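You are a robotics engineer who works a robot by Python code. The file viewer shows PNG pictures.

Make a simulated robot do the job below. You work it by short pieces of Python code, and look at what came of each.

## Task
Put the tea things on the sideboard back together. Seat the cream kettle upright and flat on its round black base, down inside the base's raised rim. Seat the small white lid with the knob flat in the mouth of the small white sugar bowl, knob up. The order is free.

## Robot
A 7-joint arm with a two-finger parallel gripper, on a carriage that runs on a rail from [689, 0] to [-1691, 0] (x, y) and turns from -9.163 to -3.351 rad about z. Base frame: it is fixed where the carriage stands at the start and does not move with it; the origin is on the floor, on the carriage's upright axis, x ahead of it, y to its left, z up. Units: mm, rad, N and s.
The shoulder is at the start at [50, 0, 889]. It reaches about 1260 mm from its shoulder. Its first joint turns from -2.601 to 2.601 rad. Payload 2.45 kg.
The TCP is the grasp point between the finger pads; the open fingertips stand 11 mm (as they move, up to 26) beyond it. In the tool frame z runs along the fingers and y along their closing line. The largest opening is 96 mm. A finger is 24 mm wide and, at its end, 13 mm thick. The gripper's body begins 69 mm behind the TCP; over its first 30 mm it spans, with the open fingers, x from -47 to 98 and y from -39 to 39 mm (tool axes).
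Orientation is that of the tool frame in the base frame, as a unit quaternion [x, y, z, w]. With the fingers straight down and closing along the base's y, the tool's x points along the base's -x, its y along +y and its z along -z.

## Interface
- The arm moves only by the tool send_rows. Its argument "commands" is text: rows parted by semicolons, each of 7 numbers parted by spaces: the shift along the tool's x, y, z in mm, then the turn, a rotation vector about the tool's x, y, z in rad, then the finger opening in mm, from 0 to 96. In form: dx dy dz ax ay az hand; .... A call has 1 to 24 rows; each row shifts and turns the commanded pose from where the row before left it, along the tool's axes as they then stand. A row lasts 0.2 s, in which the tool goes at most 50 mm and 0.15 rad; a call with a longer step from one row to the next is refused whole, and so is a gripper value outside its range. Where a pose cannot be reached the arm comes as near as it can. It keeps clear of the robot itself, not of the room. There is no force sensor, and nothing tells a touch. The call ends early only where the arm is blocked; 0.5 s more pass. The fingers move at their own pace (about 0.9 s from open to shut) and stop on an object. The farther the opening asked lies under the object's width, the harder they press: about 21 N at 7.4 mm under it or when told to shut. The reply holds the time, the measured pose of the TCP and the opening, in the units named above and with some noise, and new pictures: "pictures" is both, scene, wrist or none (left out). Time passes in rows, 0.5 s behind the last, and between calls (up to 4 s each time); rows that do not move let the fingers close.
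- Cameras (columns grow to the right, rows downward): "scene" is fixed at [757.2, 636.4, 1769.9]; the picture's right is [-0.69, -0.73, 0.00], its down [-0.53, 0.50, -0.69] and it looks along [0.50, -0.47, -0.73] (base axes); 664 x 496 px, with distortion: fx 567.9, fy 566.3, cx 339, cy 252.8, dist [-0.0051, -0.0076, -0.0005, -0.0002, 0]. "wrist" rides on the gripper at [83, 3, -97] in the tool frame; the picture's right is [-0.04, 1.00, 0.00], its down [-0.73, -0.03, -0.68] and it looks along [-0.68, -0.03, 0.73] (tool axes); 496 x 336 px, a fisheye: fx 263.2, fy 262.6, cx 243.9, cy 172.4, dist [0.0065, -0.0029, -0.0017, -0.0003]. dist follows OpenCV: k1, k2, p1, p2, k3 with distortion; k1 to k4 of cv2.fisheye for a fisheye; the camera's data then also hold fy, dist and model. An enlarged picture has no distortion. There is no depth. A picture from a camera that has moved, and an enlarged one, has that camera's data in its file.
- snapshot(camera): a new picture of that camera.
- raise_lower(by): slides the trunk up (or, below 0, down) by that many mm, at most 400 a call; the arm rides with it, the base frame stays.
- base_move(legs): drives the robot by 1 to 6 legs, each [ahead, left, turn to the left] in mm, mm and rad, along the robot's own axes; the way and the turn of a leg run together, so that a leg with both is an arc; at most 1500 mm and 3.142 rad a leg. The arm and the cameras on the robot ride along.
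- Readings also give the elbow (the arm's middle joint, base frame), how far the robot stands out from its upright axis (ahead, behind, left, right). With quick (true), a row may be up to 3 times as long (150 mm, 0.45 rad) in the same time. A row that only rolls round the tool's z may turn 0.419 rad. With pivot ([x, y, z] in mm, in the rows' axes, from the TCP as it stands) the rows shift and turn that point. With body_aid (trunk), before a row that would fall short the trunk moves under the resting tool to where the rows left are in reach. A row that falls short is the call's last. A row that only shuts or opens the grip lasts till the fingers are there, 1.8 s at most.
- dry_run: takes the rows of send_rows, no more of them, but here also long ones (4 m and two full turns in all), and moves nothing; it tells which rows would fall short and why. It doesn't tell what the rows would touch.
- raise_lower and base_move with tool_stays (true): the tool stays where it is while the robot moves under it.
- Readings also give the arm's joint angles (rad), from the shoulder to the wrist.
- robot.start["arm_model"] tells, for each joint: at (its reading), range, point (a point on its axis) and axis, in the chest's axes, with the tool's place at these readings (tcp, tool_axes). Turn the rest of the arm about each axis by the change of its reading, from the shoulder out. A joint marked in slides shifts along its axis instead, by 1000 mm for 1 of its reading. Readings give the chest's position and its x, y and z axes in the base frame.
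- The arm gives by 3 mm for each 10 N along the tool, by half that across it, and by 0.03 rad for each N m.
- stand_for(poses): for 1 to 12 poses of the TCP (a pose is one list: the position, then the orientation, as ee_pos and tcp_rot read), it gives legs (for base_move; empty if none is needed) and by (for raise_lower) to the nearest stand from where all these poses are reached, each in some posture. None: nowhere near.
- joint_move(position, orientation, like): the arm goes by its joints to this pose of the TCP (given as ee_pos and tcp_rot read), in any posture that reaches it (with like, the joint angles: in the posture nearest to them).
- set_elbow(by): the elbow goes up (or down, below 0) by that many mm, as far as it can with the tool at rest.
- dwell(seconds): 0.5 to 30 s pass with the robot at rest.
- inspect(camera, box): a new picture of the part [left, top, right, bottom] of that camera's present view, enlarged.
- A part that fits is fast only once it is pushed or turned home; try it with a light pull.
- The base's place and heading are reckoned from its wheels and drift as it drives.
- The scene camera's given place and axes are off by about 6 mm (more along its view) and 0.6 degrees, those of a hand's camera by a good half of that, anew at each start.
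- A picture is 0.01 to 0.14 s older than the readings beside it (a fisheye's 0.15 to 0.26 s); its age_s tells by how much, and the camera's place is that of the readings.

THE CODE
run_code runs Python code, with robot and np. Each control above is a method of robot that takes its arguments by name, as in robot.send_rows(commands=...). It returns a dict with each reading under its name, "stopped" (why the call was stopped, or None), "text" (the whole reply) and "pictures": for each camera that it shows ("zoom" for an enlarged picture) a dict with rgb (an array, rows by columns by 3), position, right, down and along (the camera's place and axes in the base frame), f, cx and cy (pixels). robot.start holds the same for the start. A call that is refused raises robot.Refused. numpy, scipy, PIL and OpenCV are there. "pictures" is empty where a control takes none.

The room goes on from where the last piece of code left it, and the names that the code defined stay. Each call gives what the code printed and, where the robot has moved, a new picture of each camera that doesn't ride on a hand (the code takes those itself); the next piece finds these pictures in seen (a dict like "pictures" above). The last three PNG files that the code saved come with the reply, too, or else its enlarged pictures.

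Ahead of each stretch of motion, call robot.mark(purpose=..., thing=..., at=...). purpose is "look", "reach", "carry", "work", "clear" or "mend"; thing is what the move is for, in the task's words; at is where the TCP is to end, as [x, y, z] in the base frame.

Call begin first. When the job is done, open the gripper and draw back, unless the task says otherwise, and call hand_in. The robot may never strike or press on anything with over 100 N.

Request:
begin()

```text
The code runs in /workdir/runs/start0.
time_s: 0.0
ee_pos: [900.1, -153.7, 1084.2]
tcp_rot: [0.0, 1.0, -0.001, 0.002]
opening: 96.1
joint angles: [0.178, 2.016, 0.248, 0.248, 0.0, -2.011, -0.178]
elbow: [808.5, -137.7, 1258.4]
trunk travel left (down, up): [-394.0, 316.0]
robot x, y, heading: [4.0, -0.9, 0.002]
stands out: [947.0, 1902.0, 300.0, 223.0]
chest position: [-0.2, 0.6, 888.4]
chest axes: [[1.0, 0.0, 0.0], [0.0, 1.0, 0.0], [0.0, 0.0, 1.0]]
at 0 s; pictures: scene
```

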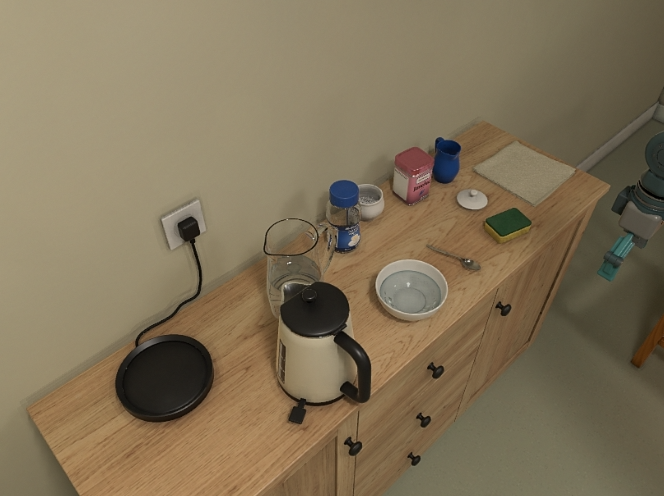

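```python
import json
for k,v in robot.start.items():
    if k!='pictures': print(k, v)
for k,v in robot.start['pictures'].items():
    print(k,{a:(b if a!='rgb' else b.shape) for a,b in v.items()})
from PIL import Image
def save(p,name): Image.fromarray(p['rgb'] if isinstance(p,dict) else p).save(name)
Z={}
for nm,box in dict(kettle=[240,260,400,440],base=[100,310,240,440],sugar=[320,130,520,260]).items():
    r=robot.inspect(camera='scene',box=box)
    Z[nm]=r['pictures']['zoom']
    print({a:(b if a!='rgb' else b.shape) for a,b in Z[nm].items()})
    save(Z[nm],nm+'.png')
```

```text
stopped None
text time_s: 0.0
ee_pos: [900.1, -153.7, 1084.2]
tcp_rot: [0.0, 1.0, -0.001, 0.002]
opening: 96.1
joint angles: [0.178, 2.016, 0.248, 0.248, 0.0, -2.011, -0.178]
elbow: [808.5, -137.7, 1258.4]
trunk travel left (down, up): [-394.0, 316.0]
robot x, y, heading: [4.0, -0.9, 0.002]
stands out: [947.0, 1902.0, 300.0, 223.0]
chest position: [-0.2, 0.6, 888.4]
chest axes: [[1.0, 0.0, 0.0], [0.0, 1.0, 0.0], [0.0, 0.0, 1.0]]
time_s 0.0
ee_pos [900.1, -153.7, 1084.2]
tcp_rot [0.0, 1.0, -0.001, 0.002]
opening 96.1
joint angles [0.178, 2.016, 0.248, 0.248, 0.0, -2.011, -0.178]
elbow [808.5, -137.7, 1258.4]
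trunk travel left (down, up) [-394.0, 316.0]
robot x, y, heading [4.0, -0.9, 0.002]
stands out [947.0, 1902.0, 300.0, 223.0]
chest position [-0.2, 0.6, 888.4]
chest axes [[1.0, 0.0, 0.0], [0.0, 1.0, 0.0], [0.0, 0.0, 1.0]]
arm_model {'at': [0.17872, 2.01551, 0.24836, 0.24766, 0.0, -2.00992, -0.17872], 'range': [[-2.56563, 2.56563], [0.66323, 2.40855], [0.0, 0.29671], [0.0, 0.29671], [-2.86234, 2.86234], [-2.00713, 2.00713], [-3.00197, 3.00197]], 'point': [[50.0, 0.0, -130.0], [50.0, 0.0, 0.0], [572.7, -94.4, 253.1], [810.5, -137.4, 368.3], [810.5, -137.4, 368.3], [899.4, -153.4, 411.3], [899.7, -153.5, 346.3]], 'axis': [[0.0, 0.0, -1.0], [-0.1777, -0.9841, 0.0], [0.8884, -0.1605, 0.4302], [0.8884, -0.1605, 0.4302], [0.8884, -0.1605, 0.4302], [-0.1778, -0.9841, 0.0001], [0.0054, -0.001, -1.0]], 'slides': [False, False, True, True, False, False, False], 'tcp': [900.5, -153.6, 194.7], 'tool_axes': [[-1.0, 0.0, -0.0054], [0.0, 1.0, -0.001], [0.0054, -0.001, -1.0]]}
scene {'position': array([ 757.2,  636.4, 1769.9]), 'right': array([-0.6864, -0.7272,  0.    ]), 'down': array([-0.5286,  0.4989, -0.6868]), 'along': array([ 0.4994, -0.4714, -0.7269]), 'f': 567.9, 'cx': 339.0, 'cy': 252.8, 'fy': 566.3, 'dist': array([-0.0051, -0.0076, -0.0005, -0.0002,  0.    ]), 'model': 'radial', 'age_s': 0.071, 'rgb': (496, 664, 3)}
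wrist {'position': array([ 816.9, -150.1, 1179.6]), 'right': array([ 0.0402,  0.9992, -0.0018]), 'down': array([ 0.7299, -0.0282,  0.683 ]), 'along': array([ 0.6824, -0.0288, -0.7305]), 'f': 263.2, 'cx': 243.9, 'cy': 172.4, 'fy': 262.6, 'dist': array([ 0.0065, -0.0029, -0.0017, -0.0003]), 'model': 'fisheye', 'age_s': 0.236, 'rgb': (336, 496, 3)}
{'position': array([ 757.2,  636.4, 1769.9]), 'right': array([-0.6864, -0.7272,  0.    ]), 'down': array([-0.5286,  0.4989, -0.6868]), 'along': array([ 0.4994, -0.4714, -0.7269]), 'f': 1564.6, 'cx': 384.2, 'cy': -20.1, 'age_s': 0.071, 'rgb': (498, 664, 3)}
{'position': array([ 757.2,  636.4, 1769.9]), 'right': array([-0.6864, -0.7272,  0.    ]), 'down': array([-0.5286,  0.4989, -0.6868]), 'along': array([ 0.4994, -0.4714, -0.7269]), 'f': 2161.2, 'cx': 975.9, 'cy': -218.5, 'age_s': 0.071, 'rgb': (498, 664, 3)}
{'position': array([ 757.2,  636.4, 1769.9]), 'right': array([-0.6864, -0.7272,  0.    ]), 'down': array([-0.5286,  0.4989, -0.6868]), 'along': array([ 0.4994, -0.4714, -0.7269]), 'f': 1883.5, 'cx': 63.0, 'cy': 441.2, 'age_s': 0.071, 'rgb': (498, 664, 3)}
at 0 s; pictures: kettle.png, base.png, sugar.png
```

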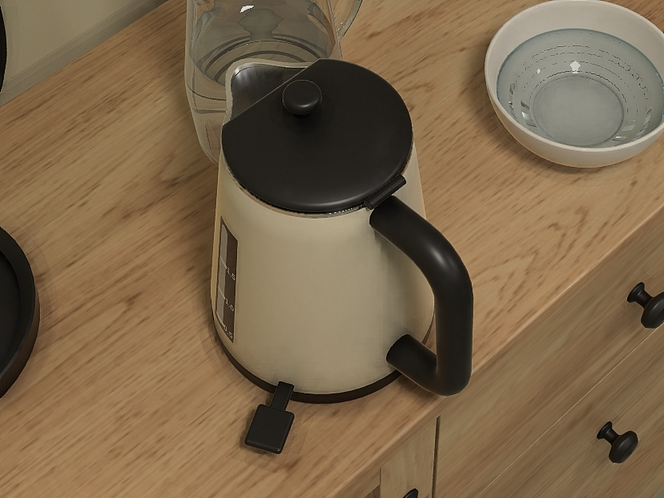

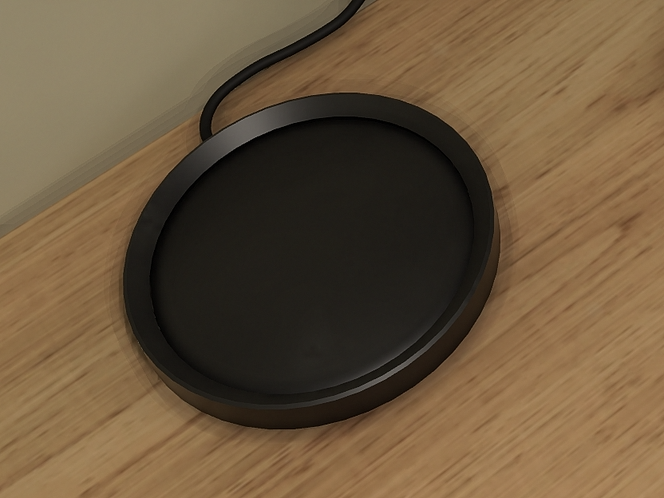

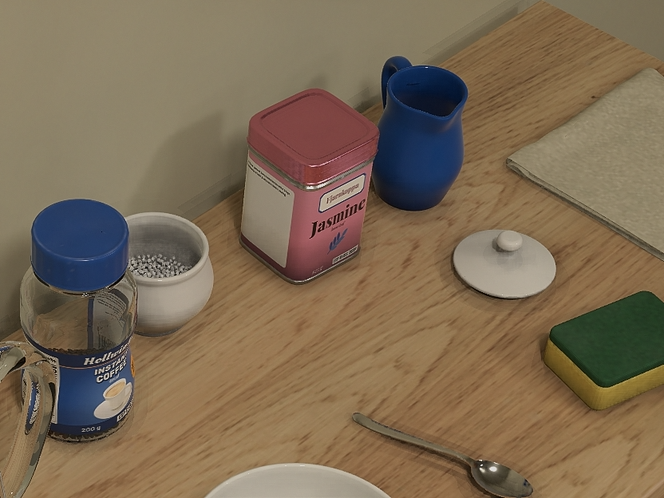

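```python
r=robot.snapshot(camera='wrist')
W0=r['pictures']['wrist']
print({a:(b if a!='rgb' else b.shape) for a,b in W0.items()})
Image.fromarray(W0['rgb']).resize((1240,840),Image.LANCZOS).save('w0.png')
r=robot.snapshot(camera='scene')
S0=r['pictures']['scene']
Image.fromarray(S0['rgb']).resize((1328,992),Image.LANCZOS).save('s0.png')
```

```text
{'position': array([ 816.9, -150.1, 1179.6]), 'right': array([ 0.0402,  0.9992, -0.0018]), 'down': array([ 0.7299, -0.0282,  0.683 ]), 'along': array([ 0.6824, -0.0288, -0.7305]), 'f': 263.2, 'cx': 243.9, 'cy': 172.4, 'fy': 262.6, 'dist': array([ 0.0065, -0.0029, -0.0017, -0.0003]), 'model': 'fisheye', 'age_s': 0.236, 'rgb': (336, 496, 3)}
at 0 s; pictures: w0.png, s0.png
```

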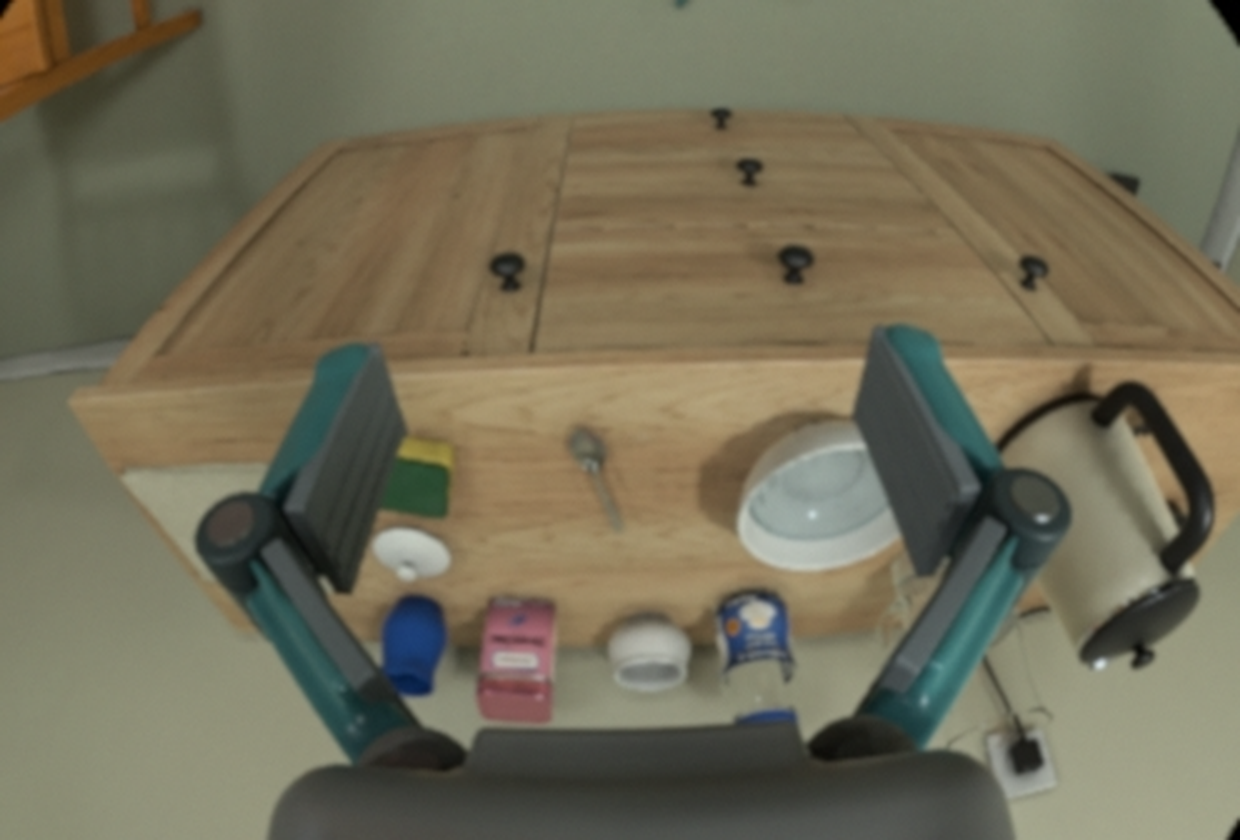

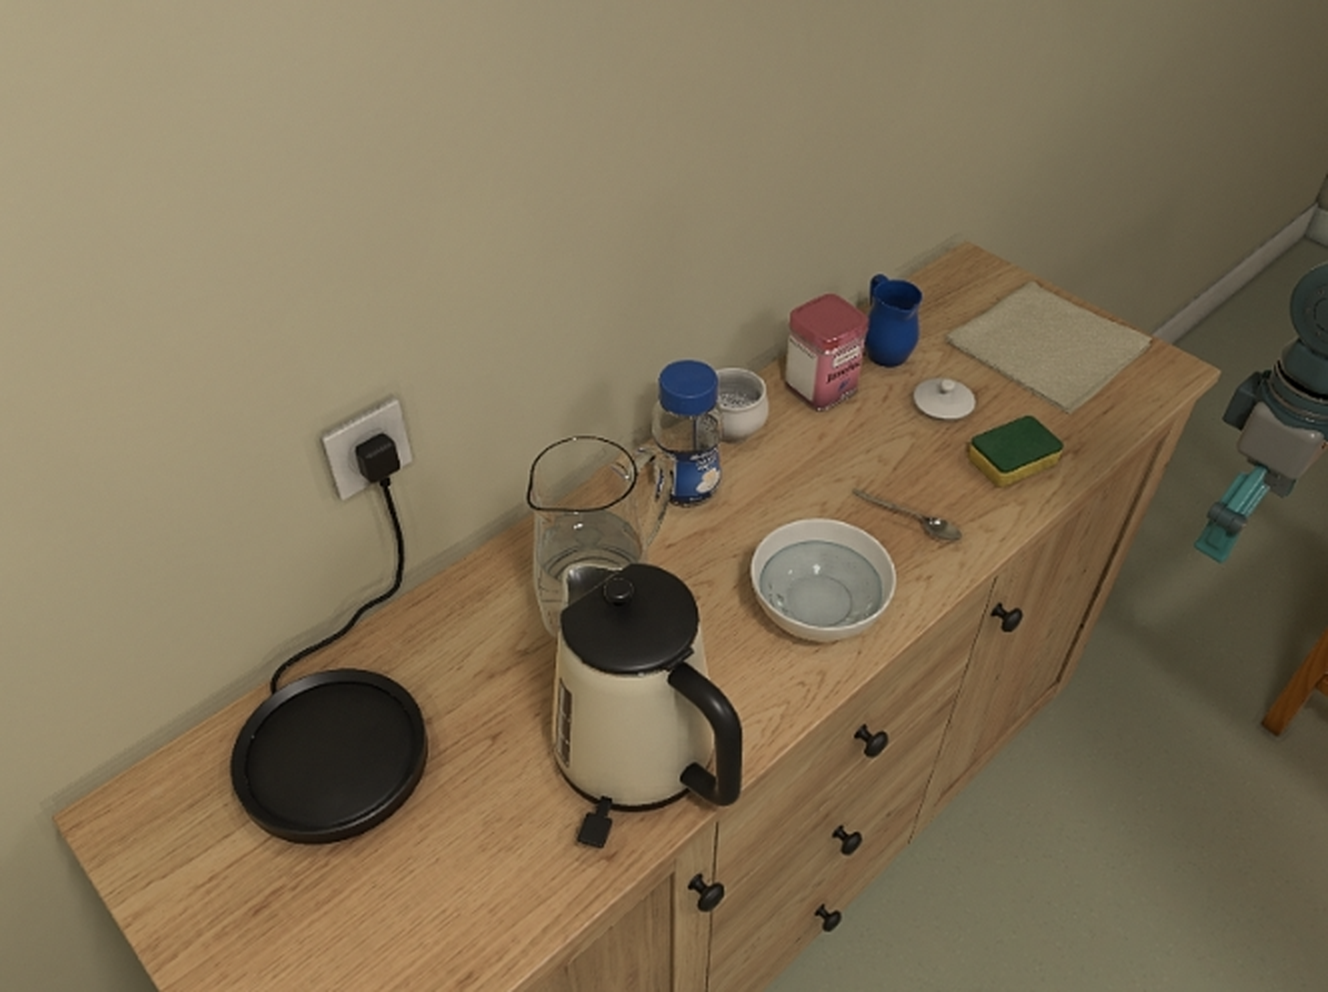

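```python
import cv2
from scipy.spatial.transform import Rotation as Rot
from scipy.optimize import least_squares
def camR(p): return np.array([p['right'],p['down'],p['along']],float)
def Kof(p): return np.array([[p['f'],0,p['cx']],[0,p.get('fy',p['f']),p['cy']],[0,0,1.]])
def ray(p,u,v):
    pt=np.array([[[u,v]]],float)
    m=p.get('model')
    if m=='fisheye': n=cv2.fisheye.undistortPoints(pt,Kof(p),np.array(p['dist'],float))[0,0]
    elif m=='radial': n=cv2.undistortPoints(pt,Kof(p),np.array(p['dist'],float))[0,0]
    else: n=np.array([(u-p['cx'])/p['f'],(v-p['cy'])/p['f']])
    d=camR(p).T@np.array([n[0],n[1],1.]); return np.array(p['position'],float),d/np.linalg.norm(d)
def proj(p,X):
    X=np.atleast_2d(np.array(X,float)); c=(X-np.array(p['position']))@camR(p).T
    m=p.get('model')
    if m=='fisheye':
        r=np.hypot(c[:,0],c[:,1]); th=np.arctan2(r,c[:,2]); k=p['dist']
        td=th*(1+k[0]*th**2+k[1]*th**4+k[2]*th**6+k[3]*th**8)
        s=td/np.maximum(r,1e-9)
        return np.c_[p['f']*c[:,0]*s+p['cx'],p['fy']*c[:,1]*s+p['cy']]
    if m=='radial':
        return cv2.projectPoints(c.reshape(-1,1,3),np.zeros(3),np.zeros(3),Kof(p),np.array(p['dist'],float))[0].reshape(-1,2)
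    return np.c_[p['f']*c[:,0]/c[:,2]+p['cx'],p['f']*c[:,1]/c[:,2]+p['cy']]
def onz(p,u,v,z):
    o,d=ray(p,u,v); return o+d*(z-o[2])/d[2]
def tri(*obs):
    A=np.zeros((3,3));b=np.zeros(3);rs=[]
    for p,u,v in obs:
        o,d=ray(p,u,v);M=np.eye(3)-np.outer(d,d);A+=M;b+=M@o;rs.append((o,M))
    X=np.linalg.solve(A,b)
    return X.round(1),[round(float(np.linalg.norm(M@(X-o))),1) for o,M in rs]
s=lambda u,v:(S0,(u+.5)/2-.5,(v+.5)/2-.5)
w=lambda u,v:(W0,(u+.5)/2.5-.5,(v+.5)/2.5-.5)
print('corner front right',tri(s(1219,373),w(72,401)))
print('lid knob',tri(s(947,385),w(407,573)))
print('spoon tip',tri(s(855,491),w(620,530)))
print('kettle knob',tri(s(619,589),w(1143,657)))
print('knob1',tri(s(1011,618),w(507,266)))
print('knob2',tri(s(876,742),w(796,259)))
print('knob3',tri(s(711,895),w(1034,268)))
print('knob4',tri(s(851,841),w(749,167)))
print('knob5',tri(s(831,919),w(721,115)))
print('sugar mouth',tri(s(738,387),w(650,672)))
print('plug',tri(s(380,460),w(1026,757)))
for nm,box in dict(wk=[390,130,496,280],ws=[130,190,330,300]).items():
    r=robot.inspect(camera='wrist',box=box)
    Z[nm]=r['pictures']['zoom']
    save(Z[nm],nm+'.png')
```

```text
corner front right (array([1109.9, -685.4,  798.8]), [2.4, 2.4])
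lid knob (array([1325. , -368.7,  828.2]), [0.7, 0.7])
spoon tip (array([1296.7, -161.5,  800.4]), [0.5, 0.5])
kettle knob (array([1230.7,  257.8, 1023.3]), [3.5, 3.5])
knob1 (array([1102.5, -257.8,  649.4]), [1.6, 1.6])
knob2 (array([1099.5,    5.9,  657.1]), [2.7, 2.7])
knob3 (array([1097.8,  267. ,  657.6]), [3.5, 3.5])
knob4 (array([1100.5,    5.3,  415.5]), [4.0, 4.0])
knob5 (array([1101.7,    5.9,  174.8]), [4.7, 4.7])
sugar mouth (array([1471.2, -136.2,  865. ]), [3.5, 3.5])
plug (array([1525.6,  307.5, 1002.2]), [1.5, 1.5])
at 0 s; pictures: wk.png, ws.png
```

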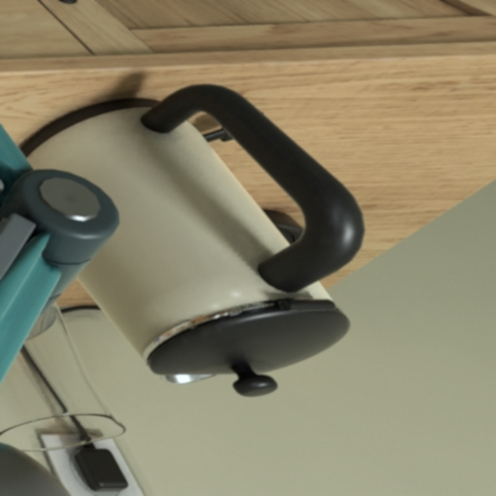

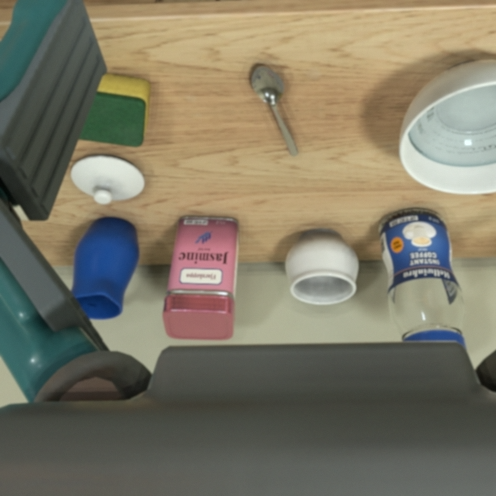

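```python
for nm,box in dict(lid=[440,175,504,223],bowl=[335,175,399,223],handle=[300,310,400,420]).items():
    r=robot.inspect(camera='scene',box=box)
    Z[nm]=r['pictures']['zoom']
    print({a:(b if a!='rgb' else b.shape) for a,b in Z[nm].items() if a in('f','cx','cy')})
    save(Z[nm],nm+'.png')
for nm,(u,v) in dict(backleft=(53,820),backright=(968,242),frontright=(1219,373),front1=(500,985),front2=(780,775),left=(160,990)).items():
    print(nm,onz(*s(u,v),800).round())
```

```text
{'f': 5870.3, 'cx': -1043.7, 'cy': 806.9}
{'f': 5880.3, 'cx': 42.0, 'cy': 807.5}
{'f': 2560.9, 'cx': 282.1, 'cy': -258.9}
backleft [1530.  709.  800.]
backright [1523. -687.  800.]
frontright [1109. -680.  800.]
front1 [1123.  498.  800.]
front2 [1098.  181.  800.]
left [1315.  708.  800.]
at 0 s; pictures: lid.png, bowl.png, handle.png
```

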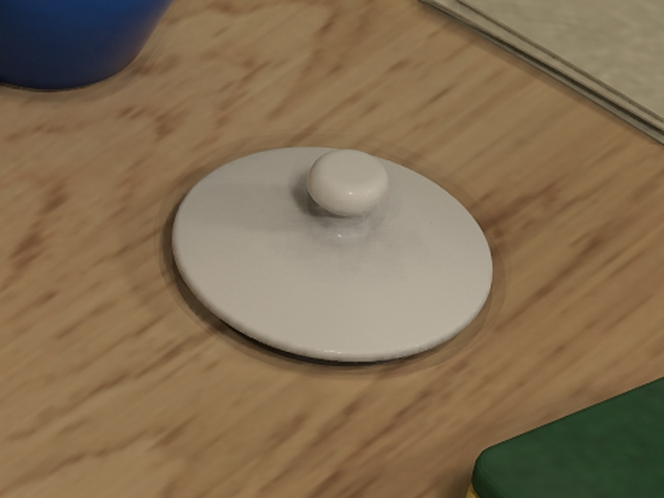

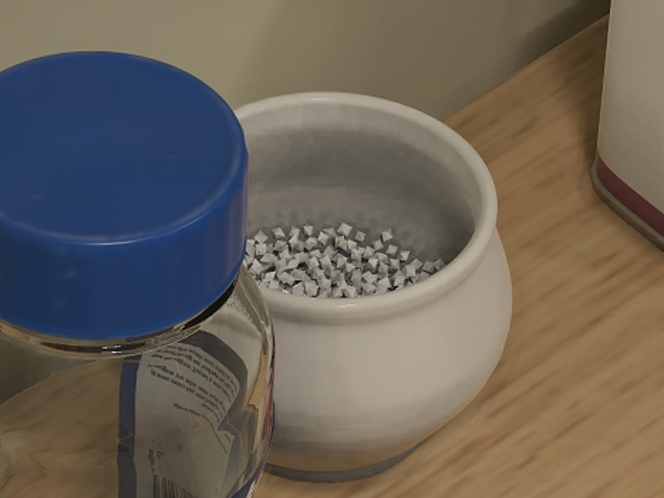

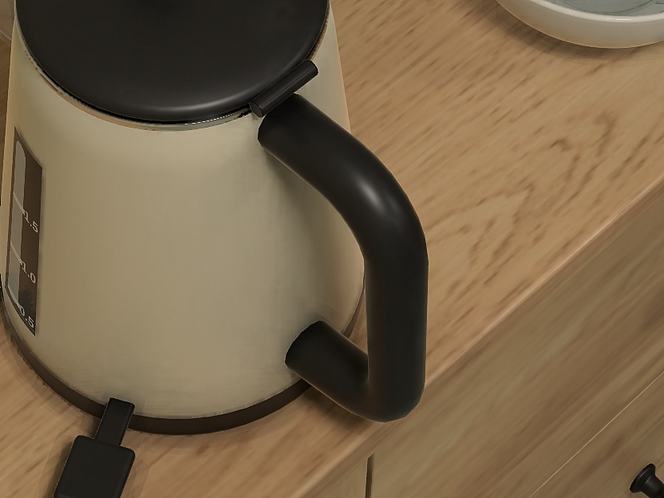

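```python
def circ(p,pts,z):
    P=np.array([onz(p,u,v,z)[:2] for u,v in pts])
    c0=P.mean(0)
    f=least_squares(lambda a:np.hypot(*(P-a[:2]).T)-a[2],[*c0,40])
    return f.x.round(1),np.abs(f.fun).max().round(1)
lidpts=[(172,240),(190,185),(240,155),(290,147),(420,170),(470,215),(493,268),(475,318),(420,352),(350,361),(270,345),(205,303)]
for z in (804,808): print('lid',z,circ(Z['lid'],lidpts,z))
for z in (824,828,832): print('knob',z,onz(Z['lid'],348,181,z).round(1))
print('knob width',81/5870*np.linalg.norm(np.array([1325,-368,828])-S0['position'])*1.0)
bowlpts=[(240,108),(280,96),(320,92),(390,102),(450,130),(485,170),(497,210),(480,255),(420,297),(340,313),(280,306)]
for z in (860,865,870): print('bowl',z,circ(Z['bowl'],bowlpts,z))
basepts=[(123,285),(135,225),(170,170),(215,133),(270,105),(340,92),(400,100),(450,125),(485,170),(497,225),(483,280),(445,335),(390,378),(330,402),(270,409),(205,394),(155,360),(130,320)]
for z in (815,820,825): print('base top',z,circ(Z['base'],basepts,z))
inner=[(150,275),(165,215),(205,165),(270,128),(340,116),(410,130),(455,165),(474,220),(160,320),(200,370),(270,395)]
for z in (810,815,820): print('base inner',z,circ(Z['base'],inner,z))
bot=[(170,400),(220,423),(280,429),(340,420),(400,392),(450,350),(485,300),(499,250)]
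print('base bottom',circ(Z['base'],bot,800))
kb=[(213,325),(225,355),(250,381),(300,401),(340,402),(375,392),(400,377)]
print('kettle bottom',circ(Z['kettle'],kb,800))
kl=[(222,140),(232,175),(260,200),(310,213),(360,203),(400,172),(413,130),(400,95),(370,70),(330,59)]
for z in (990,995,1000): print('kettle lid',z,circ(Z['kettle'],kl,z))
print('kettle knob',tri((Z['kettle'],301,97),(Z['wk'],256,385)))
print('handle top root',tri((Z['kettle'],384,212),(Z['wk'],278,273)))
print('handle bottom root',tri((Z['kettle'],398,350),(Z['wk'],153,119)))
print('handle top bend',tri((Z['kettle'],448,265),(Z['wk'],337,228)))
print('handle bottom bend',tri((Z['kettle'],452,380),(Z['wk'],205,100)))
print('lid knob',tri((Z['lid'],348,181),(Z['ws'],102,196)))
print('lid centre',tri((Z['lid'],333,253),(Z['ws'],107,178)))
print('bowl mouth',tri((Z['bowl'],338,200),(Z['ws'],323,288)))
```

```text
lid 804 (array([1324.4, -369.2,   40.1]), np.float64(1.0))
lid 808 (array([1322.1, -365. ,   39.9]), np.float64(1.0))
knob 824 [1325.9 -372.2  824. ]
knob 828 [1323.5 -367.9  828. ]
knob 832 [1321.1 -363.7  832. ]
knob width 20.55256565546894
bowl 860 (array([1479.2, -138. ,   39.5]), np.float64(0.4))
bowl 865 (array([1475.2, -133.8,   39.3]), np.float64(0.4))
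bowl 870 (array([1471.2, -129.5,   39.1]), np.float64(0.4))
base top 815 (array([1411.1,  481.1,   91.9]), np.float64(1.5))
base top 820 (array([1407.6,  481.9,   91.4]), np.float64(1.5))
base top 825 (array([1404.2,  482.8,   91. ]), np.float64(1.5))
base inner 810 (array([1411.9,  481.7,   80.5]), np.float64(1.9))
base inner 815 (array([1408.5,  482.5,   80.1]), np.float64(1.9))
base inner 820 (array([1405.1,  483.3,   79.7]), np.float64(1.9))
base bottom (array([1413.1,  483.4,   94.9]), np.float64(0.5))
kettle bottom (array([1224.2,  253.9,   81.4]), np.float64(0.3))
kettle lid 990 (array([1226.1,  251.8,   60.6]), np.float64(1.0))
kettle lid 995 (array([1223.1,  254.2,   60.2]), np.float64(1.0))
kettle lid 1000 (array([1220.1,  256.7,   59.8]), np.float64(1.0))
kettle knob (array([1230.6,  259.1, 1024.4]), [1.9, 1.9])
handle top root (array([1156.7,  258.5,  978.1]), [2.7, 2.7])
handle bottom root (array([1141.8,  258.8,  832.7]), [3.4, 3.4])
handle top bend (array([1103.7,  256.4,  978.2]), [2.0, 2.0])
handle bottom bend (array([1095.1,  257.2,  858.2]), [0.0, 0.0])
lid knob (array([1323.5, -367.9,  829.1]), [0.9, 0.9])
lid centre (array([1323.2, -367.9,  806. ]), [0.9, 0.9])
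bowl mouth (array([1472.1, -133.5,  865.7]), [1.2, 1.2])
at 0 s; pictures: none, as the robot has not moved
```

```python
def toolframe(rd): return np.array(rd['ee_pos'],float),Rot.from_quat(rd['tcp_rot']).as_matrix()
p0,R0=toolframe(robot.start)
def on_tool_y(p,u,v,y,pR):
    o,d=ray(p,u,v); o=pR[1].T@(o-pR[0]); d=pR[1].T@d
    return (o+d*(y-o[1])/d[1]).round(1)
for uv in [(880,330),(855,412),(930,575),(975,500)]: print(on_tool_y(*w(*uv),48,(p0,R0)))
for uv in [(377,347),(405,432),(345,590),(292,515)]: print(on_tool_y(*w(*uv),-48,(p0,R0)))
print('jar cap',onz(*s(688,381),965).round(), 'tin top',onz(*s(828,316),915).round())
print('jar', tri((Z['sugar'],80,233),(Z['ws'],436,352)))
print('tin corner',tri((Z['sugar'],300,172),(Z['ws'],233,320)))
print('lever',[onz(Z['kettle'],270,428,z).round() for z in (815,825,835)])
for nm,box in dict(grip=[584,150,664,290],gauge=[270,330,300,390],jug=[255,210,345,320]).items():
    r=robot.inspect(camera='scene',box=box)
    Z[nm]=r['pictures']['zoom']
    save(Z[nm],nm+'.png')
```

```text
[20.9 48.  -4.8]
[ 0.2 48.  -3. ]
[  4.8  48.  -45.1]
[ 23.   48.  -46.2]
[  9.3 -48.   11.6]
[-15.2 -48.   12. ]
[-10.4 -48.  -34.9]
[ 13. -48. -37.]
jar cap [1440.  -22.  965.] tin top [1453. -273.  915.]
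jar (array([1440.8,  -23.3,  955.9]), [6.0, 6.0])
tin corner (array([1423.2, -229.1,  917.8]), [4.4, 4.4])
lever [array([1169.,  352.,  815.]), array([1164.,  355.,  825.]), array([1160.,  358.,  835.])]
at 0 s; pictures: grip.png, gauge.png, jug.png
```

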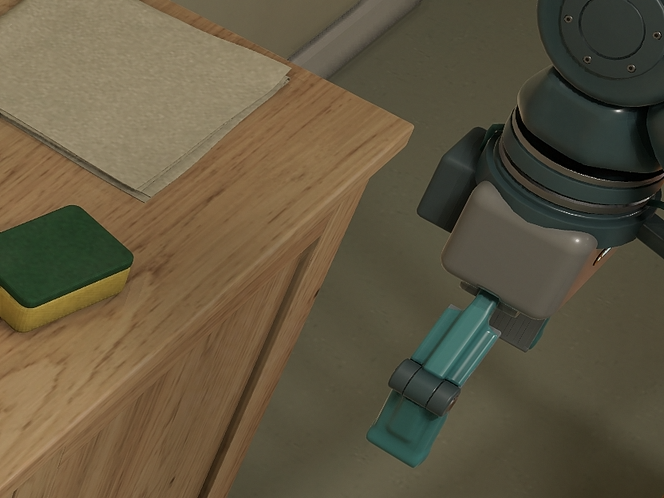

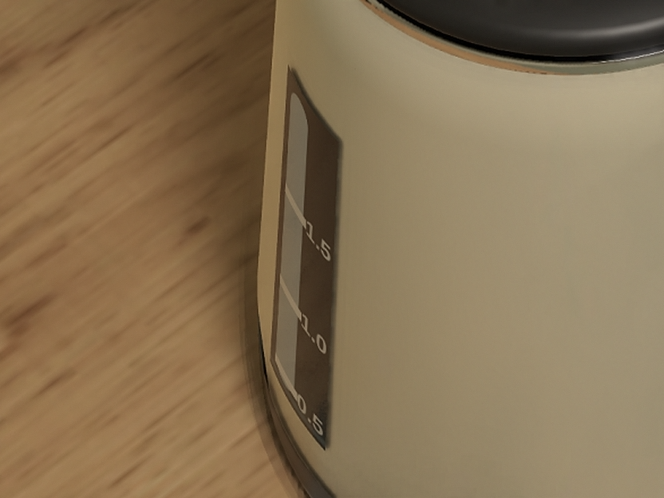

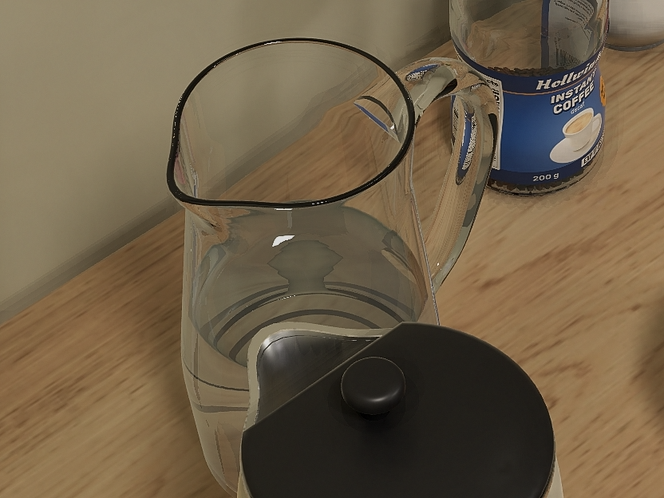

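```python
for nm,box in dict(padL=[75,130,185,245],padR=[325,120,435,240]).items():
    r=robot.inspect(camera='wrist',box=box)
    Z[nm]=r['pictures']['zoom']
    print({a:(b if a!='rgb' else b.shape) for a,b in Z[nm].items()})
    Image.fromarray(Z[nm]['rgb']).resize((992,992),Image.LANCZOS).save(nm+'.png')
```

```text
{'position': array([ 816.9, -150.1, 1179.6]), 'right': array([ 0.0402,  0.9992, -0.0018]), 'down': array([ 0.7299, -0.0282,  0.683 ]), 'along': array([ 0.6824, -0.0288, -0.7305]), 'f': 915.9, 'cx': 704.4, 'cy': 182.7, 'age_s': 0.236, 'rgb': (496, 496, 3)}
{'position': array([ 816.9, -150.1, 1179.6]), 'right': array([ 0.0402,  0.9992, -0.0018]), 'down': array([ 0.7299, -0.0282,  0.683 ]), 'along': array([ 0.6824, -0.0288, -0.7305]), 'f': 836.9, 'cx': -266.5, 'cy': 216.1, 'age_s': 0.236, 'rgb': (496, 496, 3)}
at 0 s; pictures: padL.png, padR.png
```

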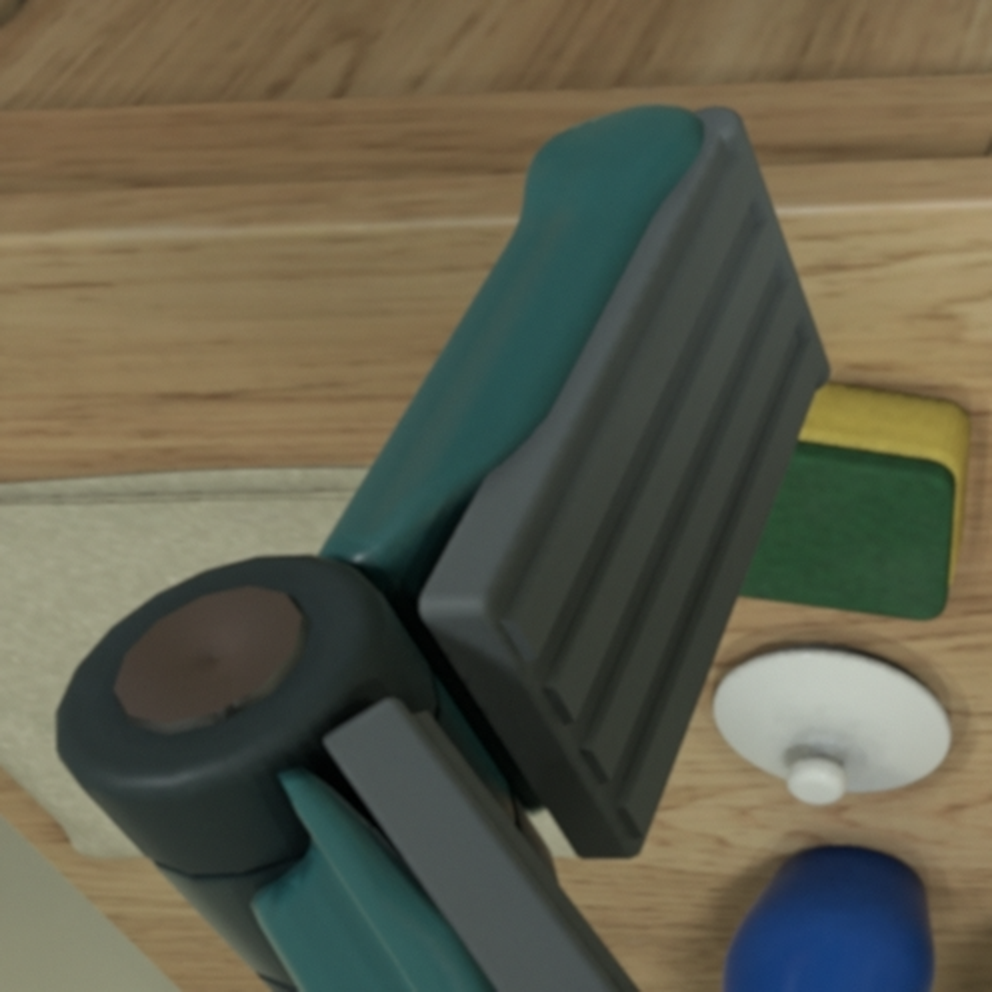

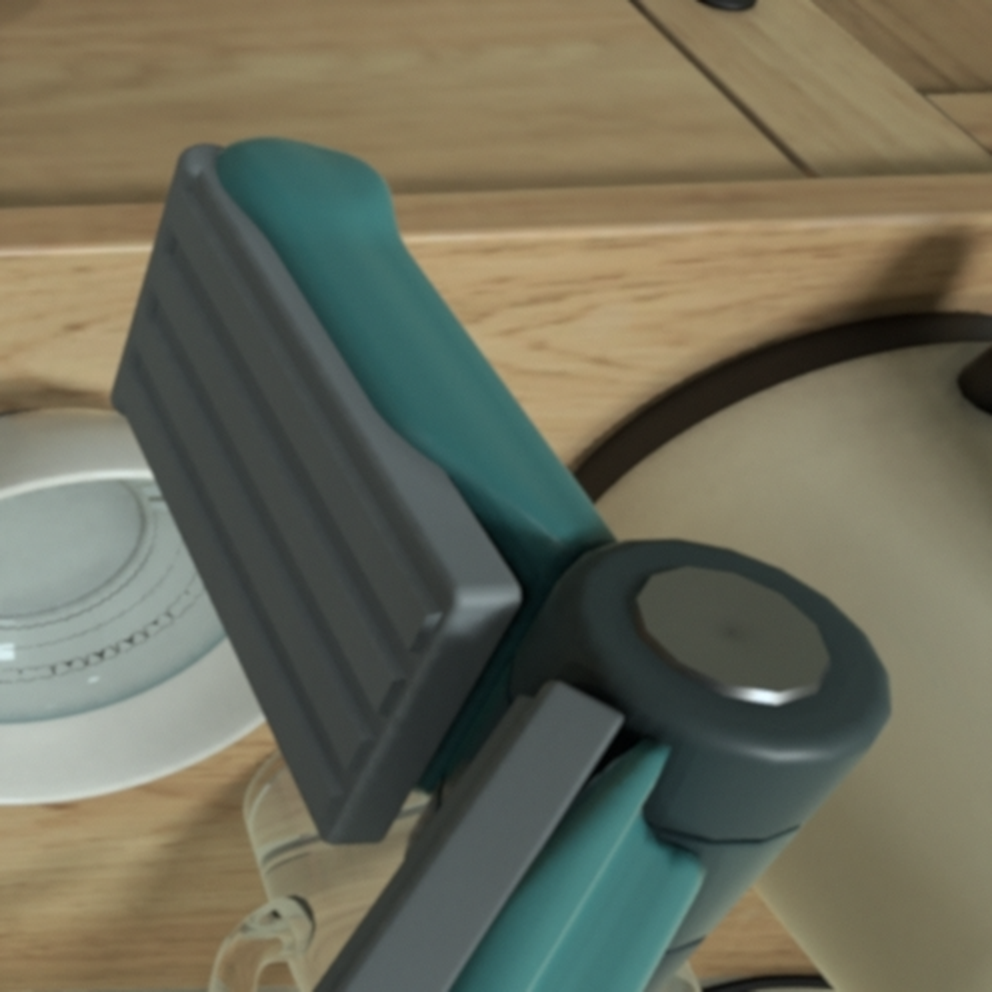

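```python
h=lambda u,v:((u+.5)/2-.5,(v+.5)/2-.5)
padobs=[('padL',h(738,110),(1,-1,0)),('padL',h(831,378),(-1,-1,0)),('padL',h(638,856),(-1,-1,1)),('padL',h(485,610),(1,-1,1)),
        ('padR',h(184,150),(1,1,0)),('padR',h(110,405),(-1,1,0)),('padR',h(330,842),(-1,1,1)),('padR',h(455,603),(1,1,1))]
def adj(p,a):
    # a: shift in camera axes (3), rotation in camera axes (3)
    q=dict(p); Rc=camR(p); q['position']=np.array(p['position'])+Rc.T@a[:3]
    Rn=(Rc.T@Rot.from_rotvec(a[3:6]).as_matrix()).T
    q['right'],q['down'],q['along']=Rn; return q
def padres(a,g):
    r=[]
    for nm,uv,(sx,sy,b) in padobs:
        X=p0+R0@np.array([sx*g[0],sy*g[2],g[3]-b*g[1]])
        r+=list((proj(adj(Z[nm],a),X)[0]-uv)/2.)
    return r+[(g[2]-48)/0.4,(g[3]-11)/0.7]
f=least_squares(lambda x:np.r_[padres(x[:6],x[6:]),x[:2]/3.5,x[2]/6,x[3:6]/0.006],np.r_[np.zeros(6),12,45,48,11])
print(f.x.round(4),np.round(f.fun,1))
# arm model
AM=robot.start['arm_model']
def fk(q):
    T=np.eye(4); pts=[]
    for i in range(7):
        d=q[i]-AM['at'][i]; ax=np.array(AM['axis'][i]); ax/=np.linalg.norm(ax); pt=np.array(AM['point'][i])
        pts.append((T@np.r_[pt,1])[:3])
        M=np.eye(4)
        if AM['slides'][i]: M[:3,3]=ax*1000*d
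        else:
            Rm=Rot.from_rotvec(ax*d).as_matrix(); M[:3,:3]=Rm; M[:3,3]=pt-Rm@pt
        T=T@M
    return (T@np.r_[AM['tcp'],1])[:3],T[:3,:3]@np.array(AM['tool_axes']).T,pts
lo,hi=np.array(AM['range']).T
def ik(p,R,chest,q0):
    def res(q):
        a,b,_=fk(q); return np.r_[a+chest-p,300*Rot.from_matrix(b@R.T).as_rotvec(),(q[2]-q[3])*10]
    f=least_squares(res,np.clip(q0,lo+1e-4,hi-1e-4),bounds=(lo,hi)); return f.x,np.linalg.norm(f.fun)
def ori(pitch,yaw,roll=0):
    # pitch: degrees forward from straight down; yaw about base z; roll about tool z
    return Rot.from_euler('z',yaw,degrees=True).as_matrix()@Rot.from_euler('y',180-pitch,degrees=True).as_matrix()@Rot.from_euler('z',roll,degrees=True).as_matrix()
print(ori(0,0).round(2),ori(20,0).round(2))
q0=np.array(AM['at'])
for xc in (300,350,400):
    print('xc',xc)
    for nm,p,R in [('lid',(1315,-368,847),ori(20,-10)),('bowl',(1465,-133,905),ori(20,-5)),('bowl up',(1450,-133,990),ori(20,-5)),('pre',(1040,257,990),ori(80,0)),('grasp',(1125,257,975),ori(85,0)),('put',(1315,452,990),ori(85,20))]:
        q,e=ik(np.array(p),R,np.array([xc,0,888.4]),q0); print(' ',nm,q.round(2),round(e,1))
```

```text
[-3.19360e+00  6.71000e-02  7.06420e+00  1.55000e-02 -4.10000e-03
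  2.30000e-03  1.13733e+01  4.26382e+01  4.80803e+01  1.09313e+01] [-1.4  0.9 -2.5 -2.5  1.1  2.4  1.8 -1.1  1.3  0.6  2.5 -2.3 -2.1  2.4
 -0.9 -0.9  0.2 -0.1 -0.9  0.   1.2  2.6 -0.7  0.4]
[[-1.  0.  0.]
 [ 0.  1.  0.]
 [-0.  0. -1.]] [[-0.94  0.    0.34]
 [ 0.    1.    0.  ]
 [-0.34  0.   -0.94]]
xc 300
  lid [ 0.38  1.74  0.26  0.26  0.07 -1.4  -0.2 ] 0.0
  bowl [ 0.12  1.78  0.3   0.3   0.01 -1.4  -0.03] 14.9
  bowl up [ 0.12  1.86  0.3   0.3   0.01 -1.47 -0.03] 20.0
  pre [-0.49  1.82  0.05  0.05 -0.88 -0.65  0.86] 0.0
  grasp [-0.43  1.74  0.08  0.08 -1.05 -0.5   1.03] 0.0
  put [-0.46  1.71  0.2   0.2  -0.46 -0.25  0.45] 0.0
xc 350
  lid [ 0.4   1.75  0.23  0.23  0.08 -1.41 -0.22] 0.0
  bowl [ 0.13  1.79  0.28  0.28  0.01 -1.44 -0.04] 0.0
  bowl up [ 0.13  1.87  0.29  0.29  0.01 -1.52 -0.04] 0.0
  pre [-0.54  1.84  0.03  0.03 -0.91 -0.7   0.88] 0.0
  grasp [-0.47  1.75  0.06  0.06 -1.07 -0.54  1.04] 0.0
  put [-0.49  1.72  0.18  0.18 -0.54 -0.27  0.53] 0.0
xc 400
  lid [ 0.42  1.76  0.21  0.21  0.08 -1.42 -0.25] 0.0
  bowl [ 0.13  1.8   0.26  0.26  0.02 -1.45 -0.05] 0.0
  bowl up [ 0.14  1.89  0.26  0.26  0.02 -1.54 -0.05] 0.0
  pre [-0.6   1.87  0.01  0.01 -0.94 -0.76  0.9 ] 0.0
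  grasp [-0.51  1.77  0.04  0.04 -1.09 -0.58  1.06] 0.0
  put [-0.52  1.73  0.16  0.16 -0.61 -0.3   0.61] 0.0
at 0 s; pictures: none, as the robot has not moved
```

```python
robot.mark(purpose='reach',thing='small white lid with the knob',at=[1315,-368,847])
r=robot.base_move(legs=[[350,0,0]])
print(r['text'])
RD1=r
r=robot.snapshot(camera='wrist'); W1=r['pictures']['wrist']
print(r['text'])
print({a:(b if a!='rgb' else b.shape) for a,b in W1.items()})
Image.fromarray(W1['rgb']).resize((1240,840),Image.LANCZOS).save('w1.png')
```

```text
time_s: 2.5
ee_pos: [1240.1, -149.3, 1083.6]
tcp_rot: [-0.002, 1.0, -0.001, 0.002]
opening: 96.1
joint angles: [0.178, 2.016, 0.248, 0.248, 0.0, -2.011, -0.178]
elbow: [1150.6, -133.2, 1255.7]
trunk travel left (down, up): [-394.0, 316.0]
robot x, y, heading: [340.3, -1.9, 0.003]
stands out: [947.0, 2241.0, 300.0, 223.0]
chest position: [339.1, -0.1, 888.6]
chest axes: [[1.0, 0.0044, -0.0001], [-0.0044, 1.0, -0.0001], [0.0001, 0.0001, 1.0]]
taken
{'position': array([1156.2, -146.9, 1180.8]), 'right': array([ 0.035 ,  0.9994, -0.0011]), 'down': array([ 0.7293, -0.0248,  0.6838]), 'along': array([ 0.6833, -0.0247, -0.7297]), 'f': 263.2, 'cx': 243.9, 'cy': 172.4, 'fy': 262.6, 'dist': array([ 0.0065, -0.0029, -0.0017, -0.0003]), 'model': 'fisheye', 'age_s': 0.213, 'rgb': (336, 496, 3)}
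at 2 s; pictures: scene, w1.png
```

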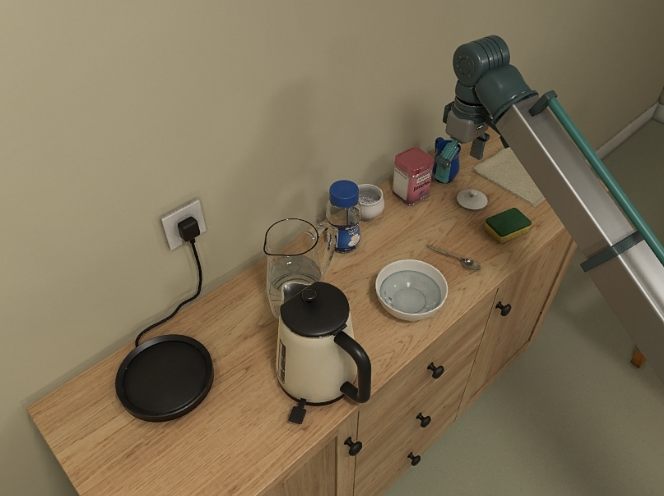

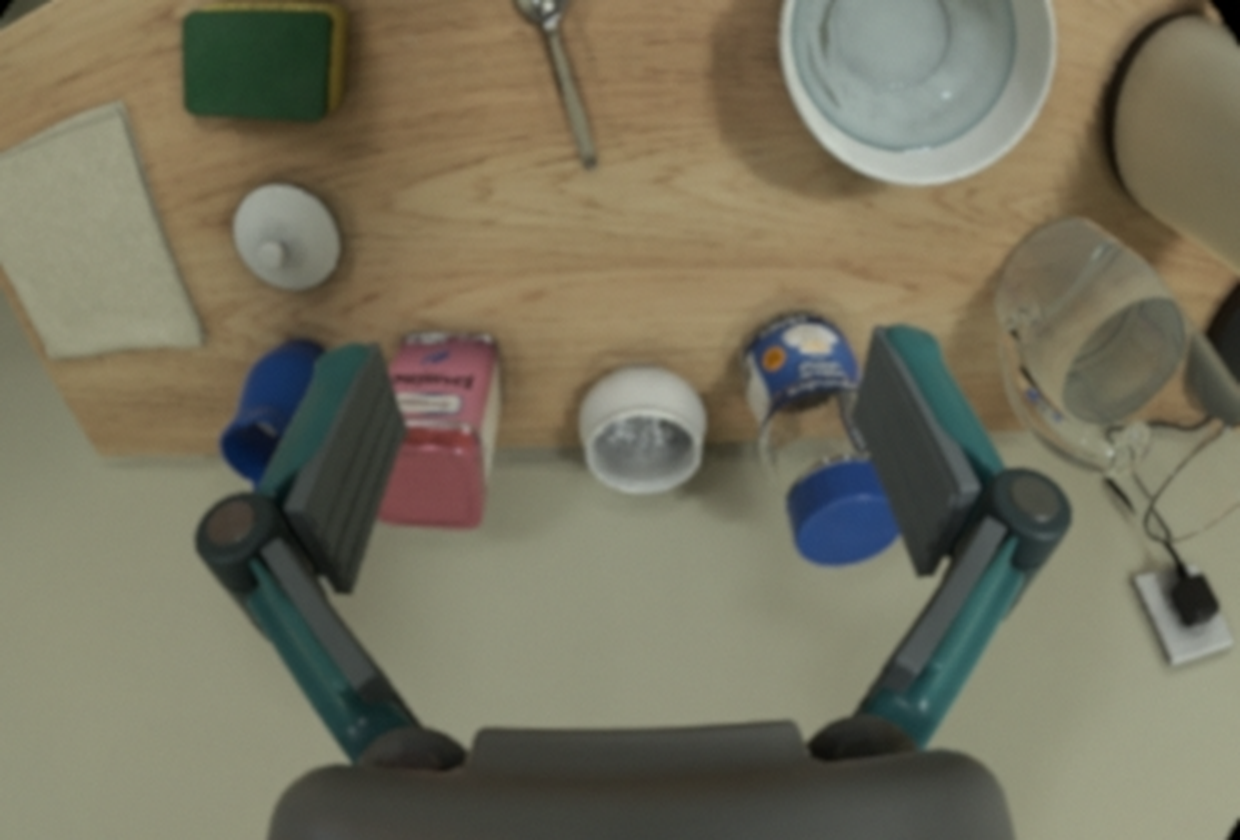

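```python
def zoom(cam,box,nm,scale=1):
    r=robot.inspect(camera=cam,box=[int(b) for b in box]); Z[nm]=r['pictures']['zoom']
    im=Image.fromarray(Z[nm]['rgb'])
    if scale!=1: im=im.resize((im.width*scale,im.height*scale),Image.LANCZOS)
    im.save(nm+'.png'); return Z[nm]
zoom('wrist',[85,65,145,125],'lid1'); zoom('wrist',[222,137,292,207],'bowl1'); zoom('scene',[420,90,520,180],'grip1')
for nm in ('lid1','bowl1','grip1'): print({a:(b if a!='rgb' else b.shape) for a,b in Z[nm].items()})
```

```text
{'position': array([1156.2, -146.9, 1180.8]), 'right': array([ 0.035 ,  0.9994, -0.0011]), 'down': array([ 0.7293, -0.0248,  0.6838]), 'along': array([ 0.6833, -0.0247, -0.7297]), 'f': 1465.7, 'cx': 1080.5, 'cy': 753.9, 'age_s': 0.213, 'rgb': (496, 496, 3)}
{'position': array([1156.2, -146.9, 1180.8]), 'right': array([ 0.035 ,  0.9994, -0.0011]), 'down': array([ 0.7293, -0.0248,  0.6838]), 'along': array([ 0.6833, -0.0247, -0.7297]), 'f': 1830.1, 'cx': 154.6, 'cy': 250.9, 'age_s': 0.213, 'rgb': (496, 496, 3)}
{'position': array([ 757.2,  636.4, 1769.9]), 'right': array([-0.6864, -0.7272,  0.    ]), 'down': array([-0.5286,  0.4989, -0.6868]), 'along': array([ 0.4994, -0.4714, -0.7269]), 'f': 3127.6, 'cx': -390.1, 'cy': 899.7, 'age_s': 0.081, 'rgb': (498, 664, 3)}
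at 2 s; pictures: lid1.png, bowl1.png, grip1.png
```

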